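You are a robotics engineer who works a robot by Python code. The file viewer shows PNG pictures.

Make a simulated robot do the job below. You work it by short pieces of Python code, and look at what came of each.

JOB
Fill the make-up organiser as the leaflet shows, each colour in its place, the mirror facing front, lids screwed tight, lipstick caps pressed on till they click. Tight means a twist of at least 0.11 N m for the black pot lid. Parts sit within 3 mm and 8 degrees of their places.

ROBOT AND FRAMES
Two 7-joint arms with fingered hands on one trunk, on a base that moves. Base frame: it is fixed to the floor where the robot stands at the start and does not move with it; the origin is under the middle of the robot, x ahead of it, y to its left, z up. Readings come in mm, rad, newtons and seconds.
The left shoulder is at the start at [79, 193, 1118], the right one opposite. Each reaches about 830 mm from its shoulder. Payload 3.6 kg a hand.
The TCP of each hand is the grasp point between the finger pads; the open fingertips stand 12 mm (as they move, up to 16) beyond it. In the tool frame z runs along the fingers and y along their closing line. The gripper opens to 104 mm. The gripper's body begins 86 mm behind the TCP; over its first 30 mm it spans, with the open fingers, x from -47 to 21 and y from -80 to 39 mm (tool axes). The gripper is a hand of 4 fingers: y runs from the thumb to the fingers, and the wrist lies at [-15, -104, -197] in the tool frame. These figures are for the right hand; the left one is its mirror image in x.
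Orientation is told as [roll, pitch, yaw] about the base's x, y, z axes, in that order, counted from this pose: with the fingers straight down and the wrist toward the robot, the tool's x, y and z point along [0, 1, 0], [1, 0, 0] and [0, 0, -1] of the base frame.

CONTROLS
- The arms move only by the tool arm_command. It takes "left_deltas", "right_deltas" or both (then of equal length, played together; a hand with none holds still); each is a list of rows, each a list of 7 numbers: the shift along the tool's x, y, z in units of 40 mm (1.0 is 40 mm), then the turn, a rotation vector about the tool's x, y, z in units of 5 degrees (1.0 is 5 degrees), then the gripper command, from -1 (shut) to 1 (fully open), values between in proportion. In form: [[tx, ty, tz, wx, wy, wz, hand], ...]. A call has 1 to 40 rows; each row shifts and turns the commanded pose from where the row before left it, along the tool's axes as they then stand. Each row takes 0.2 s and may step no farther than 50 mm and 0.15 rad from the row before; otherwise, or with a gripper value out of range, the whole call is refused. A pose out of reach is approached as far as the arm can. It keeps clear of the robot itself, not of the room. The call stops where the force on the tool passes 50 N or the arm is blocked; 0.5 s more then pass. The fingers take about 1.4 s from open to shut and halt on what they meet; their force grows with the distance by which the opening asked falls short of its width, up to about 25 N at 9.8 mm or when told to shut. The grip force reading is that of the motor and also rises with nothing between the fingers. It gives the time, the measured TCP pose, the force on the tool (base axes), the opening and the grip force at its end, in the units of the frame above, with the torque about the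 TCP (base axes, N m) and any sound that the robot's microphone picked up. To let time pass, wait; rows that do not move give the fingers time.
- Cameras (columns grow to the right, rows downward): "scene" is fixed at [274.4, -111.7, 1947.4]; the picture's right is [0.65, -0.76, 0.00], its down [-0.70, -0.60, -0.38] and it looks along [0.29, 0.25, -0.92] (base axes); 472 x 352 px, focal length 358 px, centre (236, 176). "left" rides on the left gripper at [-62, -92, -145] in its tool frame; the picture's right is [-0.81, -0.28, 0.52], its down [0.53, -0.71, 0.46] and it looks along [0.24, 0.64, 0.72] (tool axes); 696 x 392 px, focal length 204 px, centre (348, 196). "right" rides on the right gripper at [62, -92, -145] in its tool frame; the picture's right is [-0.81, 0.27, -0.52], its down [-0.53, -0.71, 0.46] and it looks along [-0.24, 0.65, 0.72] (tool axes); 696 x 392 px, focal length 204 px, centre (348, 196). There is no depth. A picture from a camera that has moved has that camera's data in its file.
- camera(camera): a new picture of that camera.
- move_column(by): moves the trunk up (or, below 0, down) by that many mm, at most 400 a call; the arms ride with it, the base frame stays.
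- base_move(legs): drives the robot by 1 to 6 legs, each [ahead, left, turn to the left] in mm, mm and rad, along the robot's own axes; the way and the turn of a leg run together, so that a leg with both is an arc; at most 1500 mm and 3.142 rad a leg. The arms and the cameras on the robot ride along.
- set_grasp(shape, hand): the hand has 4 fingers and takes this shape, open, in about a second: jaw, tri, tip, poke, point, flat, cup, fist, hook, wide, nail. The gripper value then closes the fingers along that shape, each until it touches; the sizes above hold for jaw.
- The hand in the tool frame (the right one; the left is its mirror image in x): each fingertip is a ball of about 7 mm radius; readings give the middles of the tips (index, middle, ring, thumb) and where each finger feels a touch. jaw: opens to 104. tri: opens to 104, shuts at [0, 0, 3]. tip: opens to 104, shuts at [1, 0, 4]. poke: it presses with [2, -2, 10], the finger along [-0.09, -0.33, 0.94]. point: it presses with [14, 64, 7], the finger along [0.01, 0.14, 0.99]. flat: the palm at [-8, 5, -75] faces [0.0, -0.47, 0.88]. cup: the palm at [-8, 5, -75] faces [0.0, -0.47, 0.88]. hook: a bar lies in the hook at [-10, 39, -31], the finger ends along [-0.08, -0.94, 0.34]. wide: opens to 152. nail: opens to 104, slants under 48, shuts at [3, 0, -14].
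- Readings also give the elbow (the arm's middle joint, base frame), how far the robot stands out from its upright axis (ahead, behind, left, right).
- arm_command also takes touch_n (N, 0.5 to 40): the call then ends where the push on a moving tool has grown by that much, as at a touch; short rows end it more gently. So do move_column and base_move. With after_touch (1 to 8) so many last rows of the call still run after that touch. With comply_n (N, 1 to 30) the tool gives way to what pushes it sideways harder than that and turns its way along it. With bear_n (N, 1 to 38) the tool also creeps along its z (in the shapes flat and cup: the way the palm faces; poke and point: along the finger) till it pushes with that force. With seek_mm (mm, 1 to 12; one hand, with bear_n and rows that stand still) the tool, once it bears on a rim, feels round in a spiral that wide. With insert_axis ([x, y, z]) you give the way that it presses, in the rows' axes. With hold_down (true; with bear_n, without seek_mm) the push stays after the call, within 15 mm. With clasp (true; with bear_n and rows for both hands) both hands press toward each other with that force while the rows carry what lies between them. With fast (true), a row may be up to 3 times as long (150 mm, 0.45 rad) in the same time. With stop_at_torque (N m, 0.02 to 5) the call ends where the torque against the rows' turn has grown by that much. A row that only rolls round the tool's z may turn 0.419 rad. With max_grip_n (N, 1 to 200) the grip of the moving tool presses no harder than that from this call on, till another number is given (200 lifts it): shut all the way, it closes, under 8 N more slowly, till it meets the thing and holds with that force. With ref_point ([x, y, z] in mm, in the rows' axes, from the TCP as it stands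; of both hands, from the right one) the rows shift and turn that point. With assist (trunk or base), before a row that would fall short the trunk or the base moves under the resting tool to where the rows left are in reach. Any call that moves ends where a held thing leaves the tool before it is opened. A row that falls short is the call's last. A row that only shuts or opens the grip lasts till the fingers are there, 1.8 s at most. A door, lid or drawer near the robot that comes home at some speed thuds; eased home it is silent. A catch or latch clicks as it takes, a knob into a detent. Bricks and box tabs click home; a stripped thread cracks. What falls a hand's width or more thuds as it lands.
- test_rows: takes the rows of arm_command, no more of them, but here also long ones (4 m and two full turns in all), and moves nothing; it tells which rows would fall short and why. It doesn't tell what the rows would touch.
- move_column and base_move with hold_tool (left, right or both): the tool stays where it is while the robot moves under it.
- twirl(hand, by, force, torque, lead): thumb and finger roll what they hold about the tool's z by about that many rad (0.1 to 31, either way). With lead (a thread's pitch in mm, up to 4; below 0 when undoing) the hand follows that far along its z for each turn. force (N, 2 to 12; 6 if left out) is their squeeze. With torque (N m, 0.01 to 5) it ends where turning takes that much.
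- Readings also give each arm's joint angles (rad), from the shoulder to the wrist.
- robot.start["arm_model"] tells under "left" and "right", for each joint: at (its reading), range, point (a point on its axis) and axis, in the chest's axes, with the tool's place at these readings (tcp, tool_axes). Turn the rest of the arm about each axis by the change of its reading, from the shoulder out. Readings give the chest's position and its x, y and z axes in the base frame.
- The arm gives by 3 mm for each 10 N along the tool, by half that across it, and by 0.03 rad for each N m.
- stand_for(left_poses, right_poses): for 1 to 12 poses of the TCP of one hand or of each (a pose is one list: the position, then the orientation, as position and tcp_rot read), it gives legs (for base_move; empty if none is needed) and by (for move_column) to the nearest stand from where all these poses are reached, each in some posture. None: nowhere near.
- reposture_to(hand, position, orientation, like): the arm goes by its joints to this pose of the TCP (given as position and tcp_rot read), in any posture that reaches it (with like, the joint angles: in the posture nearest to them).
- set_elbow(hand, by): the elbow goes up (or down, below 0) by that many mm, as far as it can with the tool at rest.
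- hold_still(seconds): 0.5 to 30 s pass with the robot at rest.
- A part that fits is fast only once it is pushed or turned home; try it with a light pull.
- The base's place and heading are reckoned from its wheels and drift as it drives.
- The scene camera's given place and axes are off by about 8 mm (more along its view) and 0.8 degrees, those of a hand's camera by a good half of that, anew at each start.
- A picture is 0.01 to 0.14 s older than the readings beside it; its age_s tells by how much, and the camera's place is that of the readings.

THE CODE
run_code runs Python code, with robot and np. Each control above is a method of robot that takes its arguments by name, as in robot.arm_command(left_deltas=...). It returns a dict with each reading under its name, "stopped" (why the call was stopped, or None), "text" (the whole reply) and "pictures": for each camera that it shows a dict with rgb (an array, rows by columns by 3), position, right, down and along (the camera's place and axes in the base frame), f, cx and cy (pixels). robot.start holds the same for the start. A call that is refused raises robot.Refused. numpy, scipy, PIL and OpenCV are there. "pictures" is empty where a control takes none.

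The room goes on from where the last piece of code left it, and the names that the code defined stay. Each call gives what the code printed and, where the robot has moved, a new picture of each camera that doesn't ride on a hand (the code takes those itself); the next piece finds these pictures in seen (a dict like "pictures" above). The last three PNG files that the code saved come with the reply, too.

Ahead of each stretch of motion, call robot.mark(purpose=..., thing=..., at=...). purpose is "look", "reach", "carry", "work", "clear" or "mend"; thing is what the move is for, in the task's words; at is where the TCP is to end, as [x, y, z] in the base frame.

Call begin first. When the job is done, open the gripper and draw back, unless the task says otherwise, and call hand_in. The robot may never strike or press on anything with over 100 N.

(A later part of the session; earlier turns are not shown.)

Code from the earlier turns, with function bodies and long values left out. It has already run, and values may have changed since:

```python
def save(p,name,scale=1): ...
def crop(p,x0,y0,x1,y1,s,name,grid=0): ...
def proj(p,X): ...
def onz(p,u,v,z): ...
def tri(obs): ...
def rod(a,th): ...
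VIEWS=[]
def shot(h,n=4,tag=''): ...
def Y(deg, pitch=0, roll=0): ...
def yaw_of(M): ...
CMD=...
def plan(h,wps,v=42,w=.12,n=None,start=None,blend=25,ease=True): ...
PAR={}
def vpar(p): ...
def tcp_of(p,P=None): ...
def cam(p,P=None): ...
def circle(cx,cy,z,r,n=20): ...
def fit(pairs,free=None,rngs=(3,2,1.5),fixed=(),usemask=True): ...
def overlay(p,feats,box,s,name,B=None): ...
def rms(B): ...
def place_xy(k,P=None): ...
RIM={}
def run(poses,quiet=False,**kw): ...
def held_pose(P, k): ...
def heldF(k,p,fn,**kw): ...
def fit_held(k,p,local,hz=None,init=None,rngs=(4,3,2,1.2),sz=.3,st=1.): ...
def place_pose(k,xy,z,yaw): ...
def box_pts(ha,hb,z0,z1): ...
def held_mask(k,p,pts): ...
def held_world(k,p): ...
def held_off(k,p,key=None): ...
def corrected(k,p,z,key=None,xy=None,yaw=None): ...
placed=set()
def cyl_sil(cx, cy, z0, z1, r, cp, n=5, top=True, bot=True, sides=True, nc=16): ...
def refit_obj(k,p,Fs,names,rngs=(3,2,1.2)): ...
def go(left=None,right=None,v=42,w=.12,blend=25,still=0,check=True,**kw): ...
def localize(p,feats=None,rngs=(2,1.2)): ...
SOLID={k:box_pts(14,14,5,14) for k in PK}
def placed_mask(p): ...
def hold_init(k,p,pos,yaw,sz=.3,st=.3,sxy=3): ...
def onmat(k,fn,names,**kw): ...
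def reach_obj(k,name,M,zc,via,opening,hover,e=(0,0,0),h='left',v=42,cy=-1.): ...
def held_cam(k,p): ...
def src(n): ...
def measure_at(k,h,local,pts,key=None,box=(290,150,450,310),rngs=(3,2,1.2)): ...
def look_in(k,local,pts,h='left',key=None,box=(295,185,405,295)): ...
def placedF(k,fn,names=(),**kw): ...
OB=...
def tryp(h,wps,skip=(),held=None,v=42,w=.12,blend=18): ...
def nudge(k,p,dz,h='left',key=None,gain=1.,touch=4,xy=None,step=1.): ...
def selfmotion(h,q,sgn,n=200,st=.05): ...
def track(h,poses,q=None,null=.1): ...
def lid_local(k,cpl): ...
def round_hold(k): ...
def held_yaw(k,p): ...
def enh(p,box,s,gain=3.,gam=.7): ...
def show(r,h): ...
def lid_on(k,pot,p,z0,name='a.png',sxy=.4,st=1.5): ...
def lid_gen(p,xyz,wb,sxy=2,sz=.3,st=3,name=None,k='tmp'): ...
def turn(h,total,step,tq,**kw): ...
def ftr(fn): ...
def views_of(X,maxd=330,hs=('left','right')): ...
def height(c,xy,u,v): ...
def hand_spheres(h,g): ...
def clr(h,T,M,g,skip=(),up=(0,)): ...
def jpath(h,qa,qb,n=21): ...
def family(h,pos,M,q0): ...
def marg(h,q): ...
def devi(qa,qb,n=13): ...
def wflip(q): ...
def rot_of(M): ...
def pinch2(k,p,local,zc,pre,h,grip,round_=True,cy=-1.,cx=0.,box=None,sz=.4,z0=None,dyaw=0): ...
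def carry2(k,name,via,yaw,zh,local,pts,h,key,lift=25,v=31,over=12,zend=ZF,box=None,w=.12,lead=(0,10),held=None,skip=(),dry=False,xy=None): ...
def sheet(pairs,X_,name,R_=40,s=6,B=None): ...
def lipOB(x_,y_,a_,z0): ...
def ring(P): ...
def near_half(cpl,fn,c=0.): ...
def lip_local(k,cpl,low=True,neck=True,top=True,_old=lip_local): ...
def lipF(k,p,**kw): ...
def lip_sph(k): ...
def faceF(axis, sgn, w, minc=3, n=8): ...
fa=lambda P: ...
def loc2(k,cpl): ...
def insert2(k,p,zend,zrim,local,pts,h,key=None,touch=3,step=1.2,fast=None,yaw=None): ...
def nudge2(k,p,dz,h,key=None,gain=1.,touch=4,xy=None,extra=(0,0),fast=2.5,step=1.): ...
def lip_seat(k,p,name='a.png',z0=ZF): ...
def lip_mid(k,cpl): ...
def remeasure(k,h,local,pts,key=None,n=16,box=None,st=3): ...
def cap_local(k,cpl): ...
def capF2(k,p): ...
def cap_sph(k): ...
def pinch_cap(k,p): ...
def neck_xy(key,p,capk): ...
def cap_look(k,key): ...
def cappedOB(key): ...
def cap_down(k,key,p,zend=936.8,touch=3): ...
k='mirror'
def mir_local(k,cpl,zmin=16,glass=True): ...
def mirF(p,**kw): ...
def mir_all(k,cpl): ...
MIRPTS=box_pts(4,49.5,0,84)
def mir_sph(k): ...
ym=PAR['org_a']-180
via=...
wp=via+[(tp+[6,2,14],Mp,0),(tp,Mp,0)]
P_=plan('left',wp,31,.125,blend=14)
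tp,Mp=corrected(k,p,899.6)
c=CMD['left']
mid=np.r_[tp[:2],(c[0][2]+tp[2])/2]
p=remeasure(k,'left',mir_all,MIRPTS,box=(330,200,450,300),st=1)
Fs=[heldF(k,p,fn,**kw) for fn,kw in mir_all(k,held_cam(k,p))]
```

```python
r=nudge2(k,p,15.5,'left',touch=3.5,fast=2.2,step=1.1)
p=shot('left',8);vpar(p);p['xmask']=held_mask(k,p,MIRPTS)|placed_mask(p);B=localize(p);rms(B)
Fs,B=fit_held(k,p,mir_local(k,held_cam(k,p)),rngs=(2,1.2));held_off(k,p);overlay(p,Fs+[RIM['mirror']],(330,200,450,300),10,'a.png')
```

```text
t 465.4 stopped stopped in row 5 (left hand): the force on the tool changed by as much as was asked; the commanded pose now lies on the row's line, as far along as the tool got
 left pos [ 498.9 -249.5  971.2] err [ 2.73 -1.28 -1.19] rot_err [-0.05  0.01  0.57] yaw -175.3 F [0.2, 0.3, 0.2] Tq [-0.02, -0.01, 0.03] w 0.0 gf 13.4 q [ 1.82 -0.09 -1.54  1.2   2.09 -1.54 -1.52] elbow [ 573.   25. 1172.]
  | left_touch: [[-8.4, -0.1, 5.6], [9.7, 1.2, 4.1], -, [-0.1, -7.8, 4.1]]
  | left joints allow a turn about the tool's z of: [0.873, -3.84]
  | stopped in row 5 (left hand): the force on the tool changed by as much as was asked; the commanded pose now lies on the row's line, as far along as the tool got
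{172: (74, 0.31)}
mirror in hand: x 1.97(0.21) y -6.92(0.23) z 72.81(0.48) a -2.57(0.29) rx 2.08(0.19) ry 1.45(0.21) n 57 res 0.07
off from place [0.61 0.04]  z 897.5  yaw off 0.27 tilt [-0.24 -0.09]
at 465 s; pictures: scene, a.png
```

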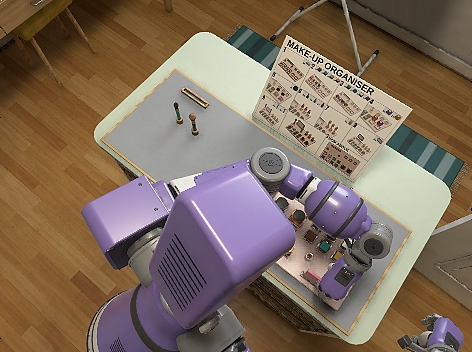

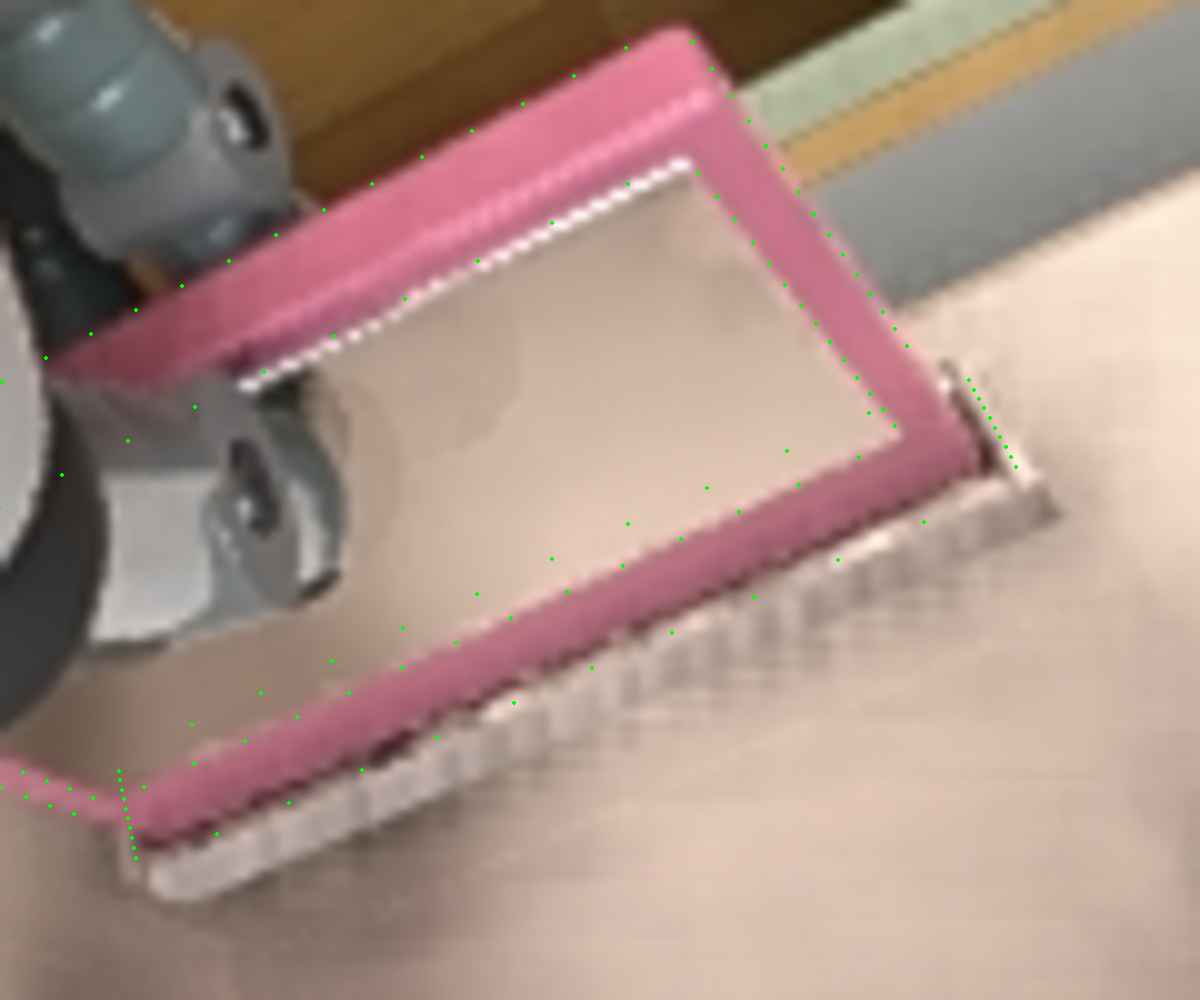

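```python
X0=np.r_[place_xy('mirror'),897.8];vv=views_of(X0,300);print(vv)
pS=p
def rect(p,R_=(14,58),s=10,z=897.8):
    c=cam(p);a,b=np.meshgrid(np.arange(-R_[0],R_[0],1/s),np.arange(-R_[1],R_[1],1/s),indexing='ij');Z=rod([0,0,1],np.radians(PAR['org_a']))
    X=np.r_[place_xy('mirror'),z]+np.stack([a.ravel(),b.ravel(),0*a.ravel()],1)@Z.T;uv=proj(c,X)
    import cv2
    im=cv2.remap(p['rgb'].astype(np.float32),(uv[:,0]-.5).reshape(a.shape).astype(np.float32),(uv[:,1]-.5).reshape(a.shape).astype(np.float32),cv2.INTER_CUBIC)
    im=np.clip(im,0,255).astype(np.uint8).copy()
    for t in(-5,0,5): im[int((t+R_[0])*s),::8]=(0,255,0)
    for t in(-50,50): im[::6,int((t+R_[1])*s)]=(0,255,0)
    return im
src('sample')
```

```text
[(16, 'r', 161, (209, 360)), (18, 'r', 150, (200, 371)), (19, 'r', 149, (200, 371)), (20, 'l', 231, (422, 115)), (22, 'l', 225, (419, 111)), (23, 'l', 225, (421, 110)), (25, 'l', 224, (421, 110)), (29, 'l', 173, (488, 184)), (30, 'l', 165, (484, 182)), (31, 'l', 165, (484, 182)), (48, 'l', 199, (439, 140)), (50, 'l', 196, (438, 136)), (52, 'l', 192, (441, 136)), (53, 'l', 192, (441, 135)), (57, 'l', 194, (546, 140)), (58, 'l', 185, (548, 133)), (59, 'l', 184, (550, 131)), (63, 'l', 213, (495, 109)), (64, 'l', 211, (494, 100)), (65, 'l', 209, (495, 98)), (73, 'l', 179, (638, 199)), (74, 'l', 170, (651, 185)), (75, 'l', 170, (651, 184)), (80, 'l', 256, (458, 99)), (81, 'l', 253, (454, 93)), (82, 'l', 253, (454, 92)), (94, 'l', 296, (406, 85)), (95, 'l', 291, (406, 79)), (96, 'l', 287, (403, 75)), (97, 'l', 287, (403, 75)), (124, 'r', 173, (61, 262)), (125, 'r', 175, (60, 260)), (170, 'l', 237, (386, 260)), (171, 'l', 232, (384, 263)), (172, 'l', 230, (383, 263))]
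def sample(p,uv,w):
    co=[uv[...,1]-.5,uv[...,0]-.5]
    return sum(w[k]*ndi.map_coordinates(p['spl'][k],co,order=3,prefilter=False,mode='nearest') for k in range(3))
at 465 s; pictures: none, as the robot has not moved
```

```python
import inspect
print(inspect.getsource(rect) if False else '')
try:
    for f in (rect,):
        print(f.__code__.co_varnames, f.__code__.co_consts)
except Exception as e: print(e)
print(len(VIEWS), place_xy('mirror'), CMD['left'])
print(rect.__doc__)
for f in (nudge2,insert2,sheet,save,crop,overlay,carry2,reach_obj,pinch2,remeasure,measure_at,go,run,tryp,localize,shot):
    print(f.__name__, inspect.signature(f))
```

```text
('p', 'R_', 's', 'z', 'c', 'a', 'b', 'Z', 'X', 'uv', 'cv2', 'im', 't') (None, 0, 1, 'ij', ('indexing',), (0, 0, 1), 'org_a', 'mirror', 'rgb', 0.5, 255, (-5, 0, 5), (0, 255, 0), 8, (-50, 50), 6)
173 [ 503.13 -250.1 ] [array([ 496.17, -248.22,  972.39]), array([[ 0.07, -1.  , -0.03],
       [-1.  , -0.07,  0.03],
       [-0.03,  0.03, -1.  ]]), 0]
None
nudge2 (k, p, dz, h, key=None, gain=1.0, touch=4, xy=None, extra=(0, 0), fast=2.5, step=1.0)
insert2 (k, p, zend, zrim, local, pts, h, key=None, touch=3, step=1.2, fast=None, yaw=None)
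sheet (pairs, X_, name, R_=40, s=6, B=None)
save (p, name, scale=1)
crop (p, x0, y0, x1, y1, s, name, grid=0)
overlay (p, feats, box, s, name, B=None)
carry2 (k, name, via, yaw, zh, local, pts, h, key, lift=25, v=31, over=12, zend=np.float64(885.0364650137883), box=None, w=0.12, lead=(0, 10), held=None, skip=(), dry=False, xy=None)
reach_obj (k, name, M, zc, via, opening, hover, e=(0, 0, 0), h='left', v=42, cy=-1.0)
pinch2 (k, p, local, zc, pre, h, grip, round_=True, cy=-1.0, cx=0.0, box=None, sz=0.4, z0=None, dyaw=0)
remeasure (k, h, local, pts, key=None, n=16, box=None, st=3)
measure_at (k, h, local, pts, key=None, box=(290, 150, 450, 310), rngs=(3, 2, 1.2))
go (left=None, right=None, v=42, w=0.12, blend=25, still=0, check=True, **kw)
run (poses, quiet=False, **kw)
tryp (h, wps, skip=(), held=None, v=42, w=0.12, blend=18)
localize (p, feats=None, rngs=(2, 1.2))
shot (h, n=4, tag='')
at 465 s; pictures: none, as the robot has not moved
```

```python
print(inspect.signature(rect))
from PIL import Image
ims=[]
for i in (30,31,59,74,75,18):
    try:
        im=rect(VIEWS[i]); 
        print(i,np.array(im).shape, np.round(cam(VIEWS[i])[0] if isinstance(cam(VIEWS[i]),tuple) else 0,1))
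        ims.append(np.array(im))
    except Exception as e: print(i,e)
Image.fromarray(np.concatenate(ims,1 if ims[0].shape[0]>ims[0].shape[1] else 0).astype(np.uint8)).save('rect.png')
```

```text
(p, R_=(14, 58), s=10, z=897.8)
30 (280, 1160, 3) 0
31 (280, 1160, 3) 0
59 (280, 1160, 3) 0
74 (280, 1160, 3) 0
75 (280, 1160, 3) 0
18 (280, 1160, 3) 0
at 465 s; pictures: rect.png
```

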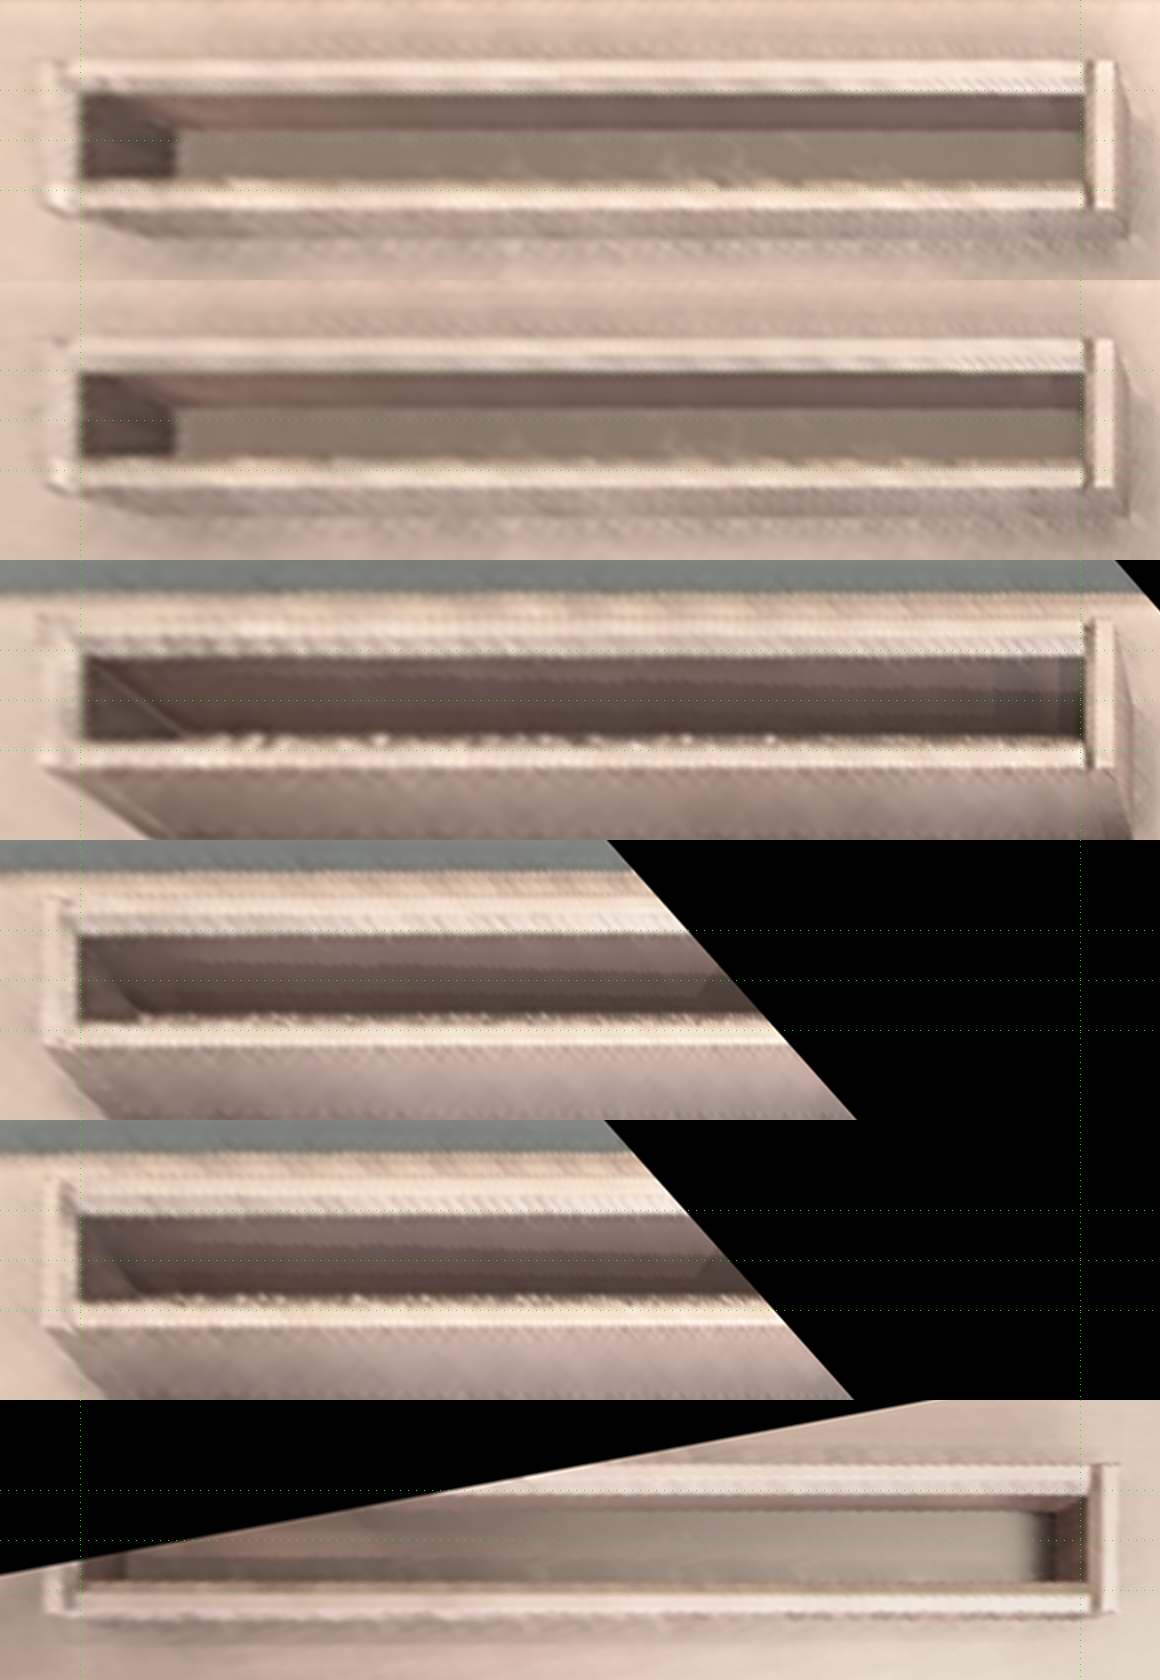

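```python
p=shot('left',6); 
try:
    localize(p); print(rms(p))
except Exception as e: print('loc',e)
im=np.array(rect(p,R_=(20,62),s=9))
Image.fromarray(im.astype(np.uint8)).save('rect.png')
save(p,'full.png',2)
print(held_off('mirror',p,'left') if False else '')
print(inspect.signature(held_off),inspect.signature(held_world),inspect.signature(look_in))
print(robot.hold_still(seconds=0.5)['text'] if False else '')
```

```text
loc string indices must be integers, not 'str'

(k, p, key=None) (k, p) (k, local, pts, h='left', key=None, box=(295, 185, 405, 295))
at 465 s; pictures: rect.png, full.png
```

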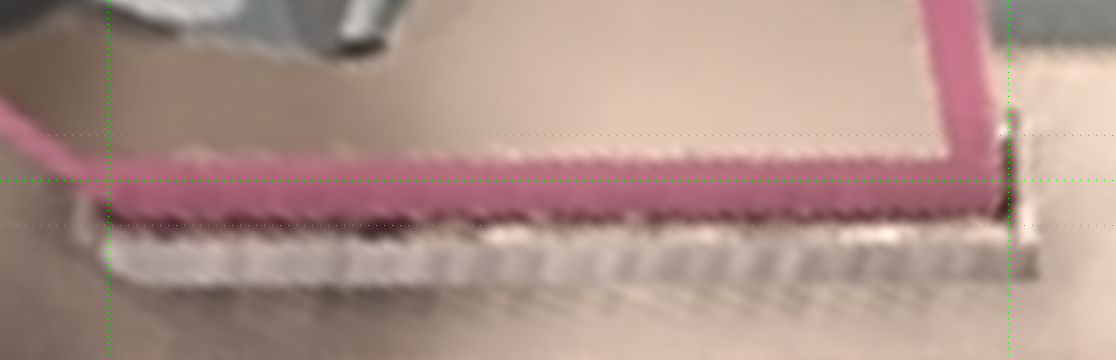

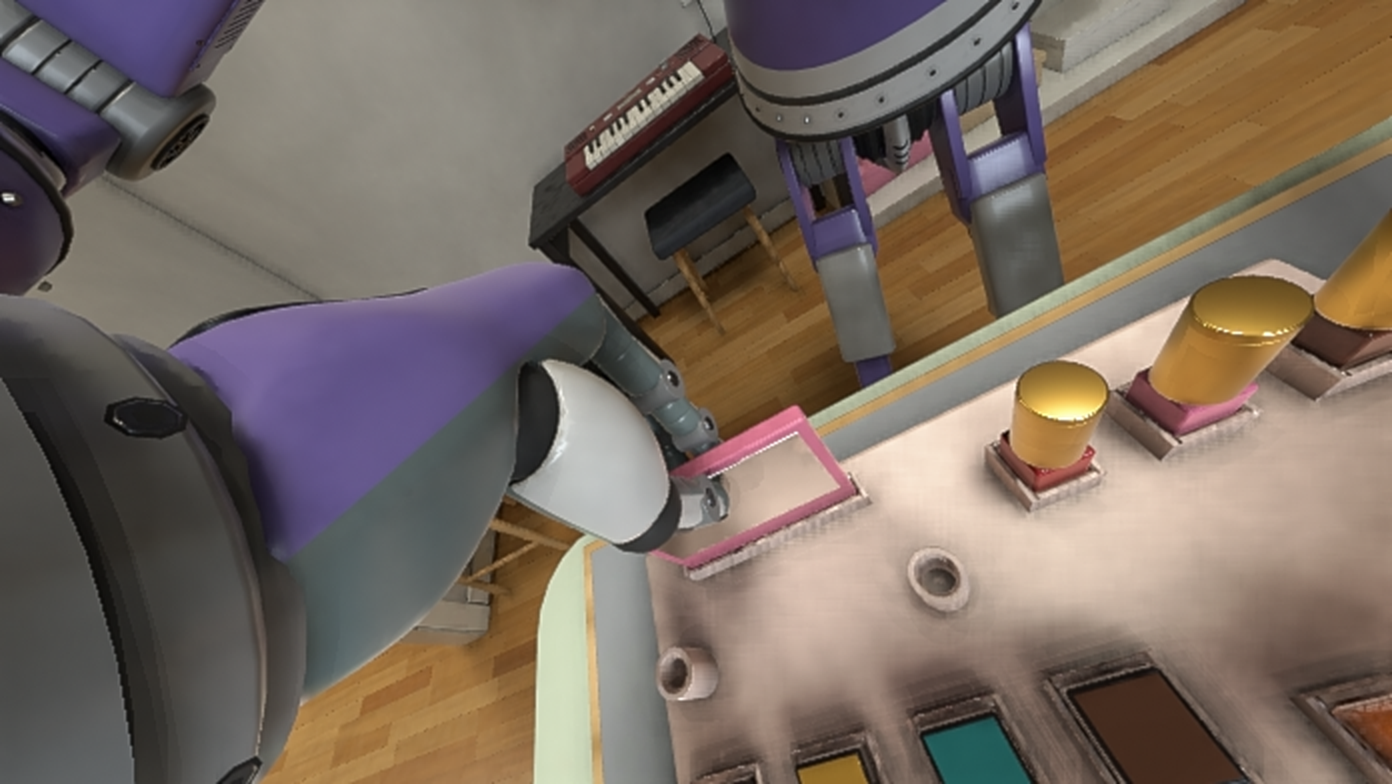

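```python
robot.mark(purpose='carry',thing='mirror',at=[499.5,-248.6,958.5])
r=nudge2('mirror',p,14.0,'left',gain=0,extra=(0.7,0.9),touch=4)
p=shot('left',6); localize(p)
print(tcp_of(p))
im=np.array(rect(p,R_=(20,62),s=9))
Image.fromarray(im.astype(np.uint8)).save('rect.png')
```

```text
t 467.9 stopped stopped in row 9 (left hand): the force on the tool changed by as much as was asked; the commanded pose now lies on the row's line, as far along as the tool got
 left pos [ 499.7 -247.8  961.4] err [ 2.83 -0.48 -1.19] rot_err [-0.17  0.12  0.58] yaw -175.3 F [0.0, 0.0, 1.0] Tq [-0.02, 0.04, -0.02] w 0.0 gf 13.7 q [ 1.8  -0.09 -1.54  1.19  2.07 -1.54 -1.53] elbow [ 572.   25. 1168.]
  | left_touch: [[-7.1, 1.2, 5.1], [8.9, 0.7, 3.5], -, [0.2, -6.6, 3.3]]
  | left joints allow a turn about the tool's z of: [0.873, -3.84]
  | stopped in row 9 (left hand): the force on the tool changed by as much as was asked; the commanded pose now lies on the row's line, as far along as the tool got
(array([ 499.66, -249.32,  960.25]), array([[ 0.08, -1.  , -0.04],
       [-1.  , -0.09,  0.02],
       [-0.03,  0.03, -1.  ]]))
at 468 s; pictures: scene, rect.png
```

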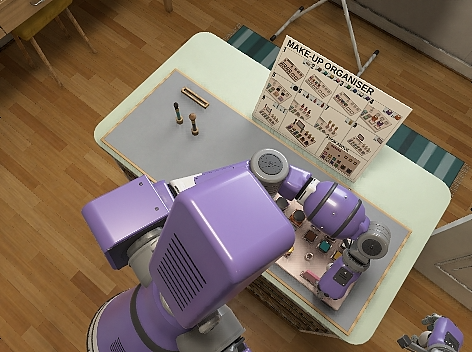

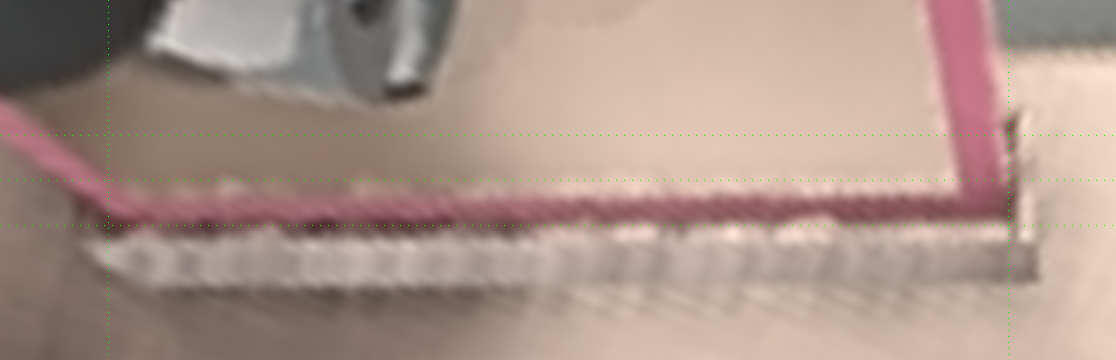

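```python
robot.mark(purpose='work',thing='mirror',at=[499.6,-248,959])
r=nudge2('mirror',p,2.6,'left',gain=0,extra=(0,0),touch=5,fast=0,step=0.65)
p=shot('left',6); localize(p)
print(tcp_of(p))
im=np.array(rect(p,R_=(20,62),s=9))
Image.fromarray(im.astype(np.uint8)).save('rect.png')
```

```text
t 469.1 stopped None
 left pos [ 499.5 -247.9  961.1] err [ 2.63 -0.58  1.11] rot_err [-0.17  0.12  0.58] yaw -175.3 F [0.0, 0.1, 4.2] Tq [0.02, -0.03, -0.03] w 0.0 gf 14.0 q [ 1.79 -0.09 -1.54  1.19  2.07 -1.54 -1.53] elbow [ 572.   25. 1168.]
  | left_touch: [[-7.2, 1.6, 5.0], [8.8, 0.4, 3.1], -, [-0.2, -7.0, 3.1]]
  | left joints allow a turn about the tool's z of: [0.873, -3.84]
(array([ 499.37, -249.31,  959.94]), array([[ 0.08, -1.  , -0.04],
       [-1.  , -0.08,  0.02],
       [-0.03,  0.03, -1.  ]]))
at 469 s; pictures: scene, rect.png
```

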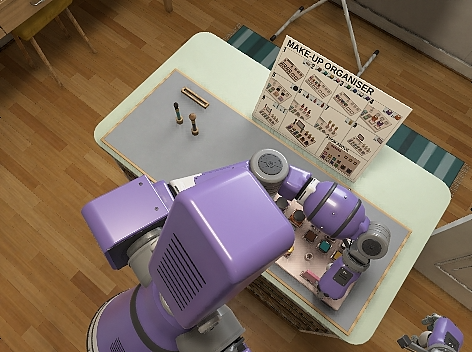

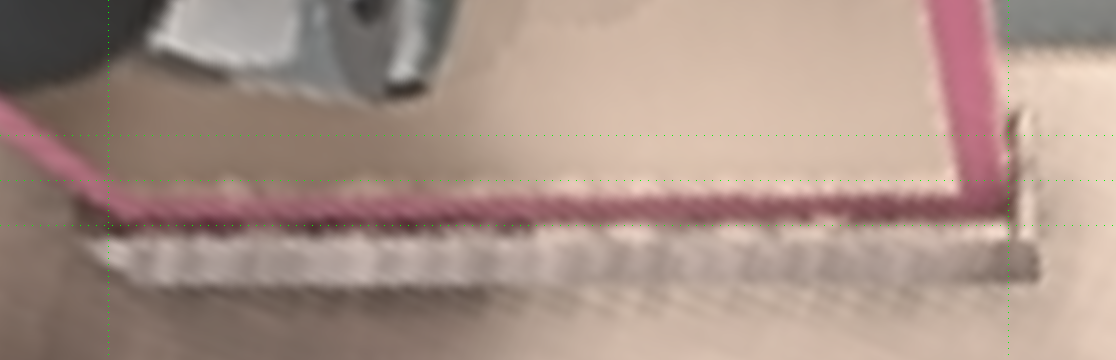

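```python
print(views_of(np.array([647,395,940.]),420))
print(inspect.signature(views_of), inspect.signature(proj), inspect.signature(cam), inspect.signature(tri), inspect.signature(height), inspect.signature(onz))
print(OB.keys()); print(OB['brT'] if 'brT' in OB else None, OB.get('brK'))
print(SOLID if 'SOLID' in globals() else None, placed)
```

```text
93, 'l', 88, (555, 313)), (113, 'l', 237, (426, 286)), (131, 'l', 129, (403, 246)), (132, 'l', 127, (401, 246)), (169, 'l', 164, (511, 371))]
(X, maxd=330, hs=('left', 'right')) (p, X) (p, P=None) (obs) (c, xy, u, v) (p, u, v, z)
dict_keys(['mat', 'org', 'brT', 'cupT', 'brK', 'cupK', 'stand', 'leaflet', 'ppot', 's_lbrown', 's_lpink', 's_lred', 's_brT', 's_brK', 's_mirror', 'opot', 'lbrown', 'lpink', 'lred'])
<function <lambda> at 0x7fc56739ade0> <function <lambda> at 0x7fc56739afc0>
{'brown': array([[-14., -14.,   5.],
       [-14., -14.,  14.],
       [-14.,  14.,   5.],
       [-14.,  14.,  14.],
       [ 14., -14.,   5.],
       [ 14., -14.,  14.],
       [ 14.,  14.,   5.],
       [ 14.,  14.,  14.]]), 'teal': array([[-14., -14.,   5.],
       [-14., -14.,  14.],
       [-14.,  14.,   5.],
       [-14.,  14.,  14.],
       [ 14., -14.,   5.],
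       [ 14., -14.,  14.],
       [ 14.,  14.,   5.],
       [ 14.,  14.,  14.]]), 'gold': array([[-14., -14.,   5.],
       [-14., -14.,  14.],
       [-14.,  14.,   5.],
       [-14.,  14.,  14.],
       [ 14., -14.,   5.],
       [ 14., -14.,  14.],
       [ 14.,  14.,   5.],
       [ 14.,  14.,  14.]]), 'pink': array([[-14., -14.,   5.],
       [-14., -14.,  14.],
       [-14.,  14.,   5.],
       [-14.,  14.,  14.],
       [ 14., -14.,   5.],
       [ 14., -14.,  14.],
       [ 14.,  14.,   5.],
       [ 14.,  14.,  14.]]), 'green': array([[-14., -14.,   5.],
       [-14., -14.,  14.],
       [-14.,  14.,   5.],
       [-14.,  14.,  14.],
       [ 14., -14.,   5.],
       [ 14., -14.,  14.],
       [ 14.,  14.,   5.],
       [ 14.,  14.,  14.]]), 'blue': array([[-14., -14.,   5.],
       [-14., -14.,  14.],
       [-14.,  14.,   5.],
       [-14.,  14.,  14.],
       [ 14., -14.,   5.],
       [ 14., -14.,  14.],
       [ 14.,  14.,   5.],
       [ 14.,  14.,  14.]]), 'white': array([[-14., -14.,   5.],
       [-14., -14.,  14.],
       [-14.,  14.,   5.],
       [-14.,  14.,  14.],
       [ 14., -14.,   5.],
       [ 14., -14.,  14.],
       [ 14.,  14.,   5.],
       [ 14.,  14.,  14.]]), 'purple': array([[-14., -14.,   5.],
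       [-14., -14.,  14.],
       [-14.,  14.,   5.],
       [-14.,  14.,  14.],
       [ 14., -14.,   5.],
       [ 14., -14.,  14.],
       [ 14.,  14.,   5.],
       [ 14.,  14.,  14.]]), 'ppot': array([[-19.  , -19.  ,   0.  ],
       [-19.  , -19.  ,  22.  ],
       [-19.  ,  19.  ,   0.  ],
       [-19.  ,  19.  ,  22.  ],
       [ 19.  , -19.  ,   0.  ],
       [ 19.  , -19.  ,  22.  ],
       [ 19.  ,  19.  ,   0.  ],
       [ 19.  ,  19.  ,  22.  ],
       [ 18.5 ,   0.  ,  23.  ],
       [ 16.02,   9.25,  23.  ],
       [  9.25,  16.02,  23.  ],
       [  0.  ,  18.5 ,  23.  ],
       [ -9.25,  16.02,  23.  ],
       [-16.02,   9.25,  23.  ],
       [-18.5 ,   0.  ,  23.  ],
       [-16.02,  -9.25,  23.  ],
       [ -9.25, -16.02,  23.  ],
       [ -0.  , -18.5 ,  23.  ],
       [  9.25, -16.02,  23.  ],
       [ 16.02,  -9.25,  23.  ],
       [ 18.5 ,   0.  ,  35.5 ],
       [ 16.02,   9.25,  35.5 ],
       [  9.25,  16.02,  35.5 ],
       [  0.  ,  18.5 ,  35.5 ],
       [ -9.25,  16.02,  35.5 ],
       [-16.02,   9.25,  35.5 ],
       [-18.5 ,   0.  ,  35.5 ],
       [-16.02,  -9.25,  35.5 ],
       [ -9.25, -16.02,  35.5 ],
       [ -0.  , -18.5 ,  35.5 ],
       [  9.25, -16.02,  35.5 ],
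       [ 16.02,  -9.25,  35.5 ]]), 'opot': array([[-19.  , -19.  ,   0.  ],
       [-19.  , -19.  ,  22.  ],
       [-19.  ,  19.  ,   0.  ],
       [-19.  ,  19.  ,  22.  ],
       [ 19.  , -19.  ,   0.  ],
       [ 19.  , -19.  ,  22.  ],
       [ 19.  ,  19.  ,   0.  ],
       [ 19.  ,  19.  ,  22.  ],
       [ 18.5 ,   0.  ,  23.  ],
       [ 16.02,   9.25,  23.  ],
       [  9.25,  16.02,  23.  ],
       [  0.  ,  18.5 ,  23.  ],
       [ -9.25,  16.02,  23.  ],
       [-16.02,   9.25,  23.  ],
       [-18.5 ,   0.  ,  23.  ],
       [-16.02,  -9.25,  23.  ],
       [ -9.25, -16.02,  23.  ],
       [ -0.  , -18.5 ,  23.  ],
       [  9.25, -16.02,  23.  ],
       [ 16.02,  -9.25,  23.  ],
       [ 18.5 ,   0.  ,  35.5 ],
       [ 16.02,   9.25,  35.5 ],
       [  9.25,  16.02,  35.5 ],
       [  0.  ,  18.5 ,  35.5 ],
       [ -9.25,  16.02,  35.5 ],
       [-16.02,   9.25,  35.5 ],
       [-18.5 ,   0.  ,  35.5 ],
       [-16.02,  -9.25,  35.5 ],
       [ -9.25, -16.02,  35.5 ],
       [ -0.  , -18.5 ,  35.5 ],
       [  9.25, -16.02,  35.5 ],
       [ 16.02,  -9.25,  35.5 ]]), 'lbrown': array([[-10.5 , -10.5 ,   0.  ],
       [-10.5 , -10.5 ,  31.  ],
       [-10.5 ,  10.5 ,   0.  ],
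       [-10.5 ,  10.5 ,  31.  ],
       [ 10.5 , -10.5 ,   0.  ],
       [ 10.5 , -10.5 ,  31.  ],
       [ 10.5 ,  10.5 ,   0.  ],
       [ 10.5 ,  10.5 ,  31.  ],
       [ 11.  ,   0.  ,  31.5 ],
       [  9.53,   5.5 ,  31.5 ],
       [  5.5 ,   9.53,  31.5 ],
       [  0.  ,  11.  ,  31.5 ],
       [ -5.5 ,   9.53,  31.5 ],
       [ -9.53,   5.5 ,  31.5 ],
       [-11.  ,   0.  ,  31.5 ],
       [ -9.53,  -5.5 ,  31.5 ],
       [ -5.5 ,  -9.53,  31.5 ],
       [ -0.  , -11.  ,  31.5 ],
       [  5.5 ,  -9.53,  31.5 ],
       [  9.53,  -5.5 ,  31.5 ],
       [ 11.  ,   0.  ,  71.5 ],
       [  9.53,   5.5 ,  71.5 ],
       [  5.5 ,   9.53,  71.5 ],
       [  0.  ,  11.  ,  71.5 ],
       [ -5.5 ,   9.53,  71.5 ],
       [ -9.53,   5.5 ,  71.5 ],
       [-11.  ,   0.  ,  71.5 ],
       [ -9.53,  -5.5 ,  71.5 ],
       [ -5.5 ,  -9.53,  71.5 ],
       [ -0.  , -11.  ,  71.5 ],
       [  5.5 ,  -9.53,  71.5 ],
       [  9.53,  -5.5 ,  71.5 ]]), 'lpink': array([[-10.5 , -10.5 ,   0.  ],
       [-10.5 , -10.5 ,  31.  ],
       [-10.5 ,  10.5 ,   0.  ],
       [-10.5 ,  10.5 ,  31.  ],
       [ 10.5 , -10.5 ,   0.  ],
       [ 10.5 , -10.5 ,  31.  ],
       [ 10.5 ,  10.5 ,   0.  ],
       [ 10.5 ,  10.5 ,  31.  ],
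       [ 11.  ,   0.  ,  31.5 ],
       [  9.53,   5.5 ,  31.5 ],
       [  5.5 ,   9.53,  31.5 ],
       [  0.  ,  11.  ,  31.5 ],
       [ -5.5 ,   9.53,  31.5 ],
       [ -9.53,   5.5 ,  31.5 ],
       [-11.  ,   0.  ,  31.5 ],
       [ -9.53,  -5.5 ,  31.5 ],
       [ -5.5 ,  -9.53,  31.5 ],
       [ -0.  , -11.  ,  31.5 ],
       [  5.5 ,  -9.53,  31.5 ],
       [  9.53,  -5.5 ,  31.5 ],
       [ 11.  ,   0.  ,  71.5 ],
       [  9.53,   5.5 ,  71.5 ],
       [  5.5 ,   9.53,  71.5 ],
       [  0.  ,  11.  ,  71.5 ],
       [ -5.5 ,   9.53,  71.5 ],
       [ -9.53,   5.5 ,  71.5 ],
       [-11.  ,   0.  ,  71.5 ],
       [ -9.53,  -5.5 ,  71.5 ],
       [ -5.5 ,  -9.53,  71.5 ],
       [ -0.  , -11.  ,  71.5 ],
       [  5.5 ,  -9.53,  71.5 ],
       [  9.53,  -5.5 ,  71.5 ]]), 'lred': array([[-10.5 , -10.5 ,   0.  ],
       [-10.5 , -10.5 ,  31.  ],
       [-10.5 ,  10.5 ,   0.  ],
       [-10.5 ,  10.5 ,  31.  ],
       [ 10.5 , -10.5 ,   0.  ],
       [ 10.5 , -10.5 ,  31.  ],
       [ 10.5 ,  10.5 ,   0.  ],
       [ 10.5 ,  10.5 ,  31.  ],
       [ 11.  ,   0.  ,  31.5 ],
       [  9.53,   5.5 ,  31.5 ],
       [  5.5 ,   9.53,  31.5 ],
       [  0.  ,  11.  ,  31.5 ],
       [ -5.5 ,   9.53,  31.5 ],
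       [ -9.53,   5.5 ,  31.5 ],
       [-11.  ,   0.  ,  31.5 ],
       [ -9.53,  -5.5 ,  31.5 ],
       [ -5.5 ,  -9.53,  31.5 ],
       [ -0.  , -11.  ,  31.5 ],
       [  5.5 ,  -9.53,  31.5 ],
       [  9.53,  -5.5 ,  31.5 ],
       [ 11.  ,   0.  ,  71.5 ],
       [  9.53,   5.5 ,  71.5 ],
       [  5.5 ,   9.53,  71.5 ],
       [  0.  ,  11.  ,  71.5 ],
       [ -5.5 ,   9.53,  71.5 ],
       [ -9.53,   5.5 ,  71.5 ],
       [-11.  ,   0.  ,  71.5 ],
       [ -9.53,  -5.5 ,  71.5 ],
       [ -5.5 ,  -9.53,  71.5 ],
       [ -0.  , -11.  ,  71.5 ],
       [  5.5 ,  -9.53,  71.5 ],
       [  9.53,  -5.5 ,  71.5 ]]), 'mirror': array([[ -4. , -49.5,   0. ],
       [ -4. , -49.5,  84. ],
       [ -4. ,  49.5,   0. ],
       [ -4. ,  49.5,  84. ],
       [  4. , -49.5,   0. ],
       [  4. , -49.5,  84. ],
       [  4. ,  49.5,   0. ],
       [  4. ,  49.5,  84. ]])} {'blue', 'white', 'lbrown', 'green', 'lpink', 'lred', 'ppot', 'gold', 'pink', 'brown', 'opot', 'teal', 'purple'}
at 469 s; pictures: none, as the robot has not moved
```

```python
vl=views_of(np.array([647,395,940.]),420)
print([(a[0],a[1],a[2]) for a in vl])
def croparound(p,X,R_=70,size=420):
    uv=np.array(proj(p,np.array([X],float)))[0]
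    c=cam(p)
    d=np.linalg.norm(np.array(p['position'])-X)
    hw=int(R_*204/d*1.2)
    im=Image.fromarray(np.clip(p['rgb'],0,255).astype(np.uint8)).crop((int(uv[0]-hw),int(uv[1]-hw),int(uv[0]+hw),int(uv[1]+hw))).resize((size,size),Image.BICUBIC)
    return np.array(im)
idx=[a[0] for a in vl]
rows=[]
ims=[croparound(VIEWS[i],np.array([647,395,935.])) for i in idx[:20]]
import cv2
for im,i in zip(ims,idx): cv2.putText(im,str(i),(5,25),cv2.FONT_HERSHEY_SIMPLEX,0.9,(255,255,0),2)
while len(ims)%4: ims.append(np.zeros_like(ims[0]))
Image.fromarray(np.concatenate([np.concatenate(ims[i:i+4],1) for i in range(0,len(ims),4)],0)).save('br.png')
```

```text
[(7, 'l', 317), (69, 'l', 184), (91, 'l', 87), (92, 'l', 87), (93, 'l', 88), (113, 'l', 237), (131, 'l', 129), (132, 'l', 127), (169, 'l', 164)]
at 469 s; pictures: br.png
```

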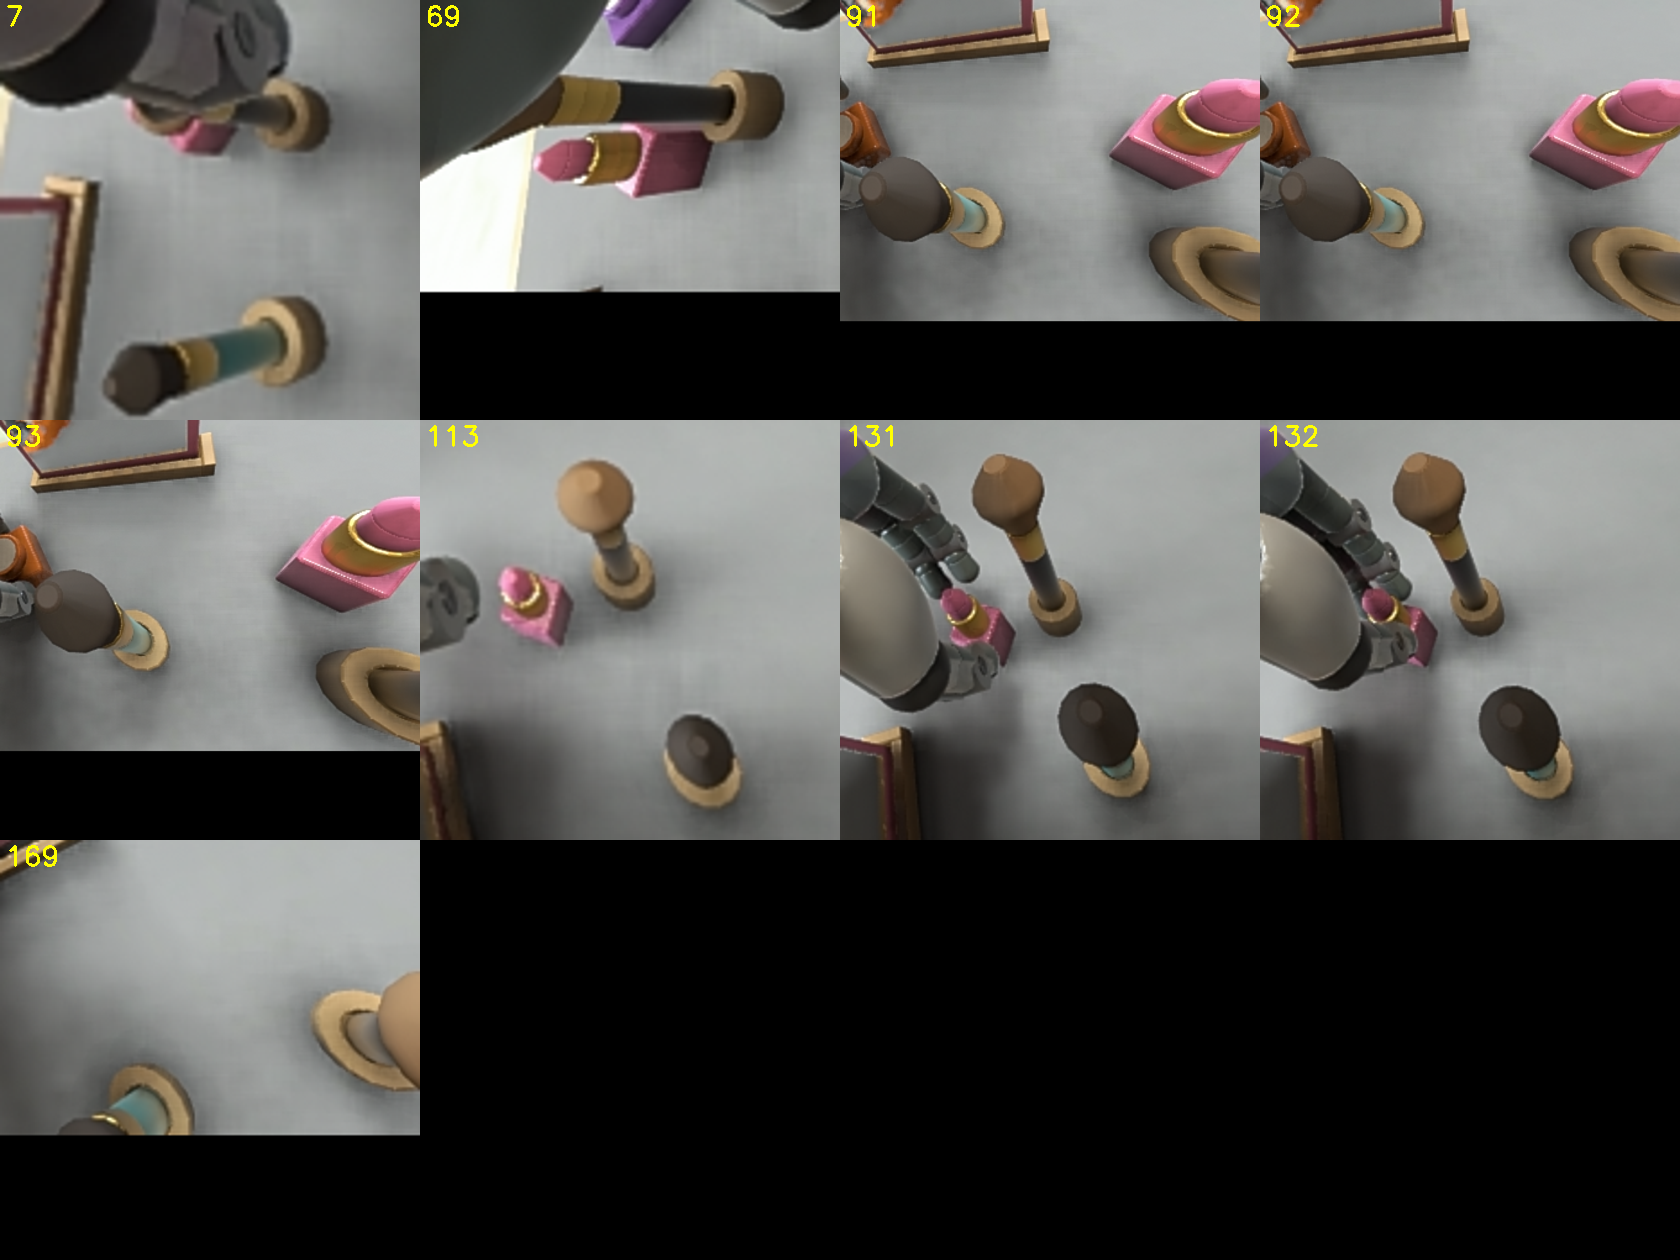

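```python
def campos(p):
    c=cam(p)
    return c
print(type(campos(VIEWS[69])), [type(a) for a in campos(VIEWS[69])] if isinstance(campos(VIEWS[69]),(tuple,list)) else campos(VIEWS[69]).keys())
print(campos(VIEWS[69]))
print(proj(VIEWS[69],np.array([[647,358,930.],[647,358,900.]])))
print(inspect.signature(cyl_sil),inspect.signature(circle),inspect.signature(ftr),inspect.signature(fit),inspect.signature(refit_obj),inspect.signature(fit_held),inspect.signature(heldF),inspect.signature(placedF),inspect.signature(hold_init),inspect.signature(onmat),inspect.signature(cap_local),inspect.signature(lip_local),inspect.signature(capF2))
```

```text
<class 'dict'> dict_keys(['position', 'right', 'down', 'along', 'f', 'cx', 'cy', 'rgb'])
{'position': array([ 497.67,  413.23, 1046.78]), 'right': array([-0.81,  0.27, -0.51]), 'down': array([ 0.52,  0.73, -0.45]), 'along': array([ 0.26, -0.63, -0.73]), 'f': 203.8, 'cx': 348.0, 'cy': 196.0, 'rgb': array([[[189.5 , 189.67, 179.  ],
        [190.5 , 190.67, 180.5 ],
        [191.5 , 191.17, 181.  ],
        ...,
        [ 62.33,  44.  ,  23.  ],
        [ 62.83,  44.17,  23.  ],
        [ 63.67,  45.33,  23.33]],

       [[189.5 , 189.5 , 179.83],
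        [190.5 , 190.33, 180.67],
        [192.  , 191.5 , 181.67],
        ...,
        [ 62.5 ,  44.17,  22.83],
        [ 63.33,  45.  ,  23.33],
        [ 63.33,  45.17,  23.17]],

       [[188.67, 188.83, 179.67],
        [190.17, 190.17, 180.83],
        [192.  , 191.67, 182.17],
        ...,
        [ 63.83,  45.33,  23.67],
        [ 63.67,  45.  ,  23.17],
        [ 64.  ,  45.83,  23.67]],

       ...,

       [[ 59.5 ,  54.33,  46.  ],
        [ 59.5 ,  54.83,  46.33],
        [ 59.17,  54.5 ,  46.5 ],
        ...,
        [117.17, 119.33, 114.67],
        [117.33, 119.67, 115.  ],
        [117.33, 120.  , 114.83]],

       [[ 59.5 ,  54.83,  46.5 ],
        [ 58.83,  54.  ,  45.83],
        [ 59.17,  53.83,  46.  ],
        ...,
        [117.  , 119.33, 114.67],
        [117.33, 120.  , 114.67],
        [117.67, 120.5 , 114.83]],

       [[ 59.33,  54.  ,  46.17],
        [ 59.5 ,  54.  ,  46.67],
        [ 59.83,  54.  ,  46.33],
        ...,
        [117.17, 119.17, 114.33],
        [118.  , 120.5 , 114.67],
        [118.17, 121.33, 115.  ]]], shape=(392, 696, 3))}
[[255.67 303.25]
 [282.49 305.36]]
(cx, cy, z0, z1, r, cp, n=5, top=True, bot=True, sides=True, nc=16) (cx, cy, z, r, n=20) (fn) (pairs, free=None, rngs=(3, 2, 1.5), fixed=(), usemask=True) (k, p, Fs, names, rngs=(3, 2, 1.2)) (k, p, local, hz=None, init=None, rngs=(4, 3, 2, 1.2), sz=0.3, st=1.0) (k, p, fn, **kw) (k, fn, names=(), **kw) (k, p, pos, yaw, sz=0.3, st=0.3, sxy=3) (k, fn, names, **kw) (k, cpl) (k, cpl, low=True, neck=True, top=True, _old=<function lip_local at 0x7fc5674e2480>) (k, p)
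at 469 s; pictures: none, as the robot has not moved
```

```python
def side(p,xy,z0=865,z1=995,hw=20,s=7):
    c=cam(p)['position']; d=np.array([xy[0]-c[0],xy[1]-c[1],0]); d/=np.linalg.norm(d)
    e=np.array([d[1],-d[0],0])
    zz,aa=np.meshgrid(np.arange(z1,z0,-1/s),np.arange(-hw,hw,1/s),indexing='ij')
    X=np.array([xy[0],xy[1],0])+aa[...,None]*e+zz[...,None]*np.array([0,0,1.])
    uv=np.array(proj(p,X.reshape(-1,3))).reshape(X.shape[0],X.shape[1],2).astype(np.float32)
    im=cv2.remap(np.clip(p['rgb'],0,255).astype(np.float32),uv[...,0]-0.5,uv[...,1]-0.5,cv2.INTER_CUBIC)
    im=np.clip(im*1.25,0,255).astype(np.uint8).copy()
    for z in range(int(np.ceil(z0/10)*10),int(z1),10):
        r_=int((z1-z)*s); im[r_,::6]=(0,255,0); cv2.putText(im,str(z),(0,r_-2),cv2.FONT_HERSHEY_SIMPLEX,0.45,(255,0,0),1)
    for a in (-10,-5,0,5,10): im[::8,int((a+hw)*s)]=(0,255,0)
    return im
K=(647.6,358.7);T=(646.3,428.8)
ims=[side(VIEWS[69],K),side(VIEWS[131],K),side(VIEWS[113],K),side(VIEWS[7],T),side(VIEWS[91],T),side(VIEWS[131],T)]
Image.fromarray(np.concatenate(ims,1)).save('br.png')
print([(a[0],a[1],a[2]) for a in views_of(np.array([646,429,940.]),450)])
print([(a[0],a[1],a[2]) for a in views_of(np.array([647,358,940.]),450)])
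```

```text
[(7, 'l', 322), (91, 'l', 88), (92, 'l', 89), (93, 'l', 89), (113, 'l', 233), (131, 'l', 121), (132, 'l', 119)]
[(10, 'l', 209), (67, 'l', 296), (68, 'l', 294), (69, 'l', 191), (84, 'l', 91), (85, 'l', 88), (86, 'l', 88), (113, 'l', 246), (131, 'l', 146), (132, 'l', 145), (167, 'l', 139), (168, 'l', 139), (169, 'l', 167)]
at 469 s; pictures: br.png
```

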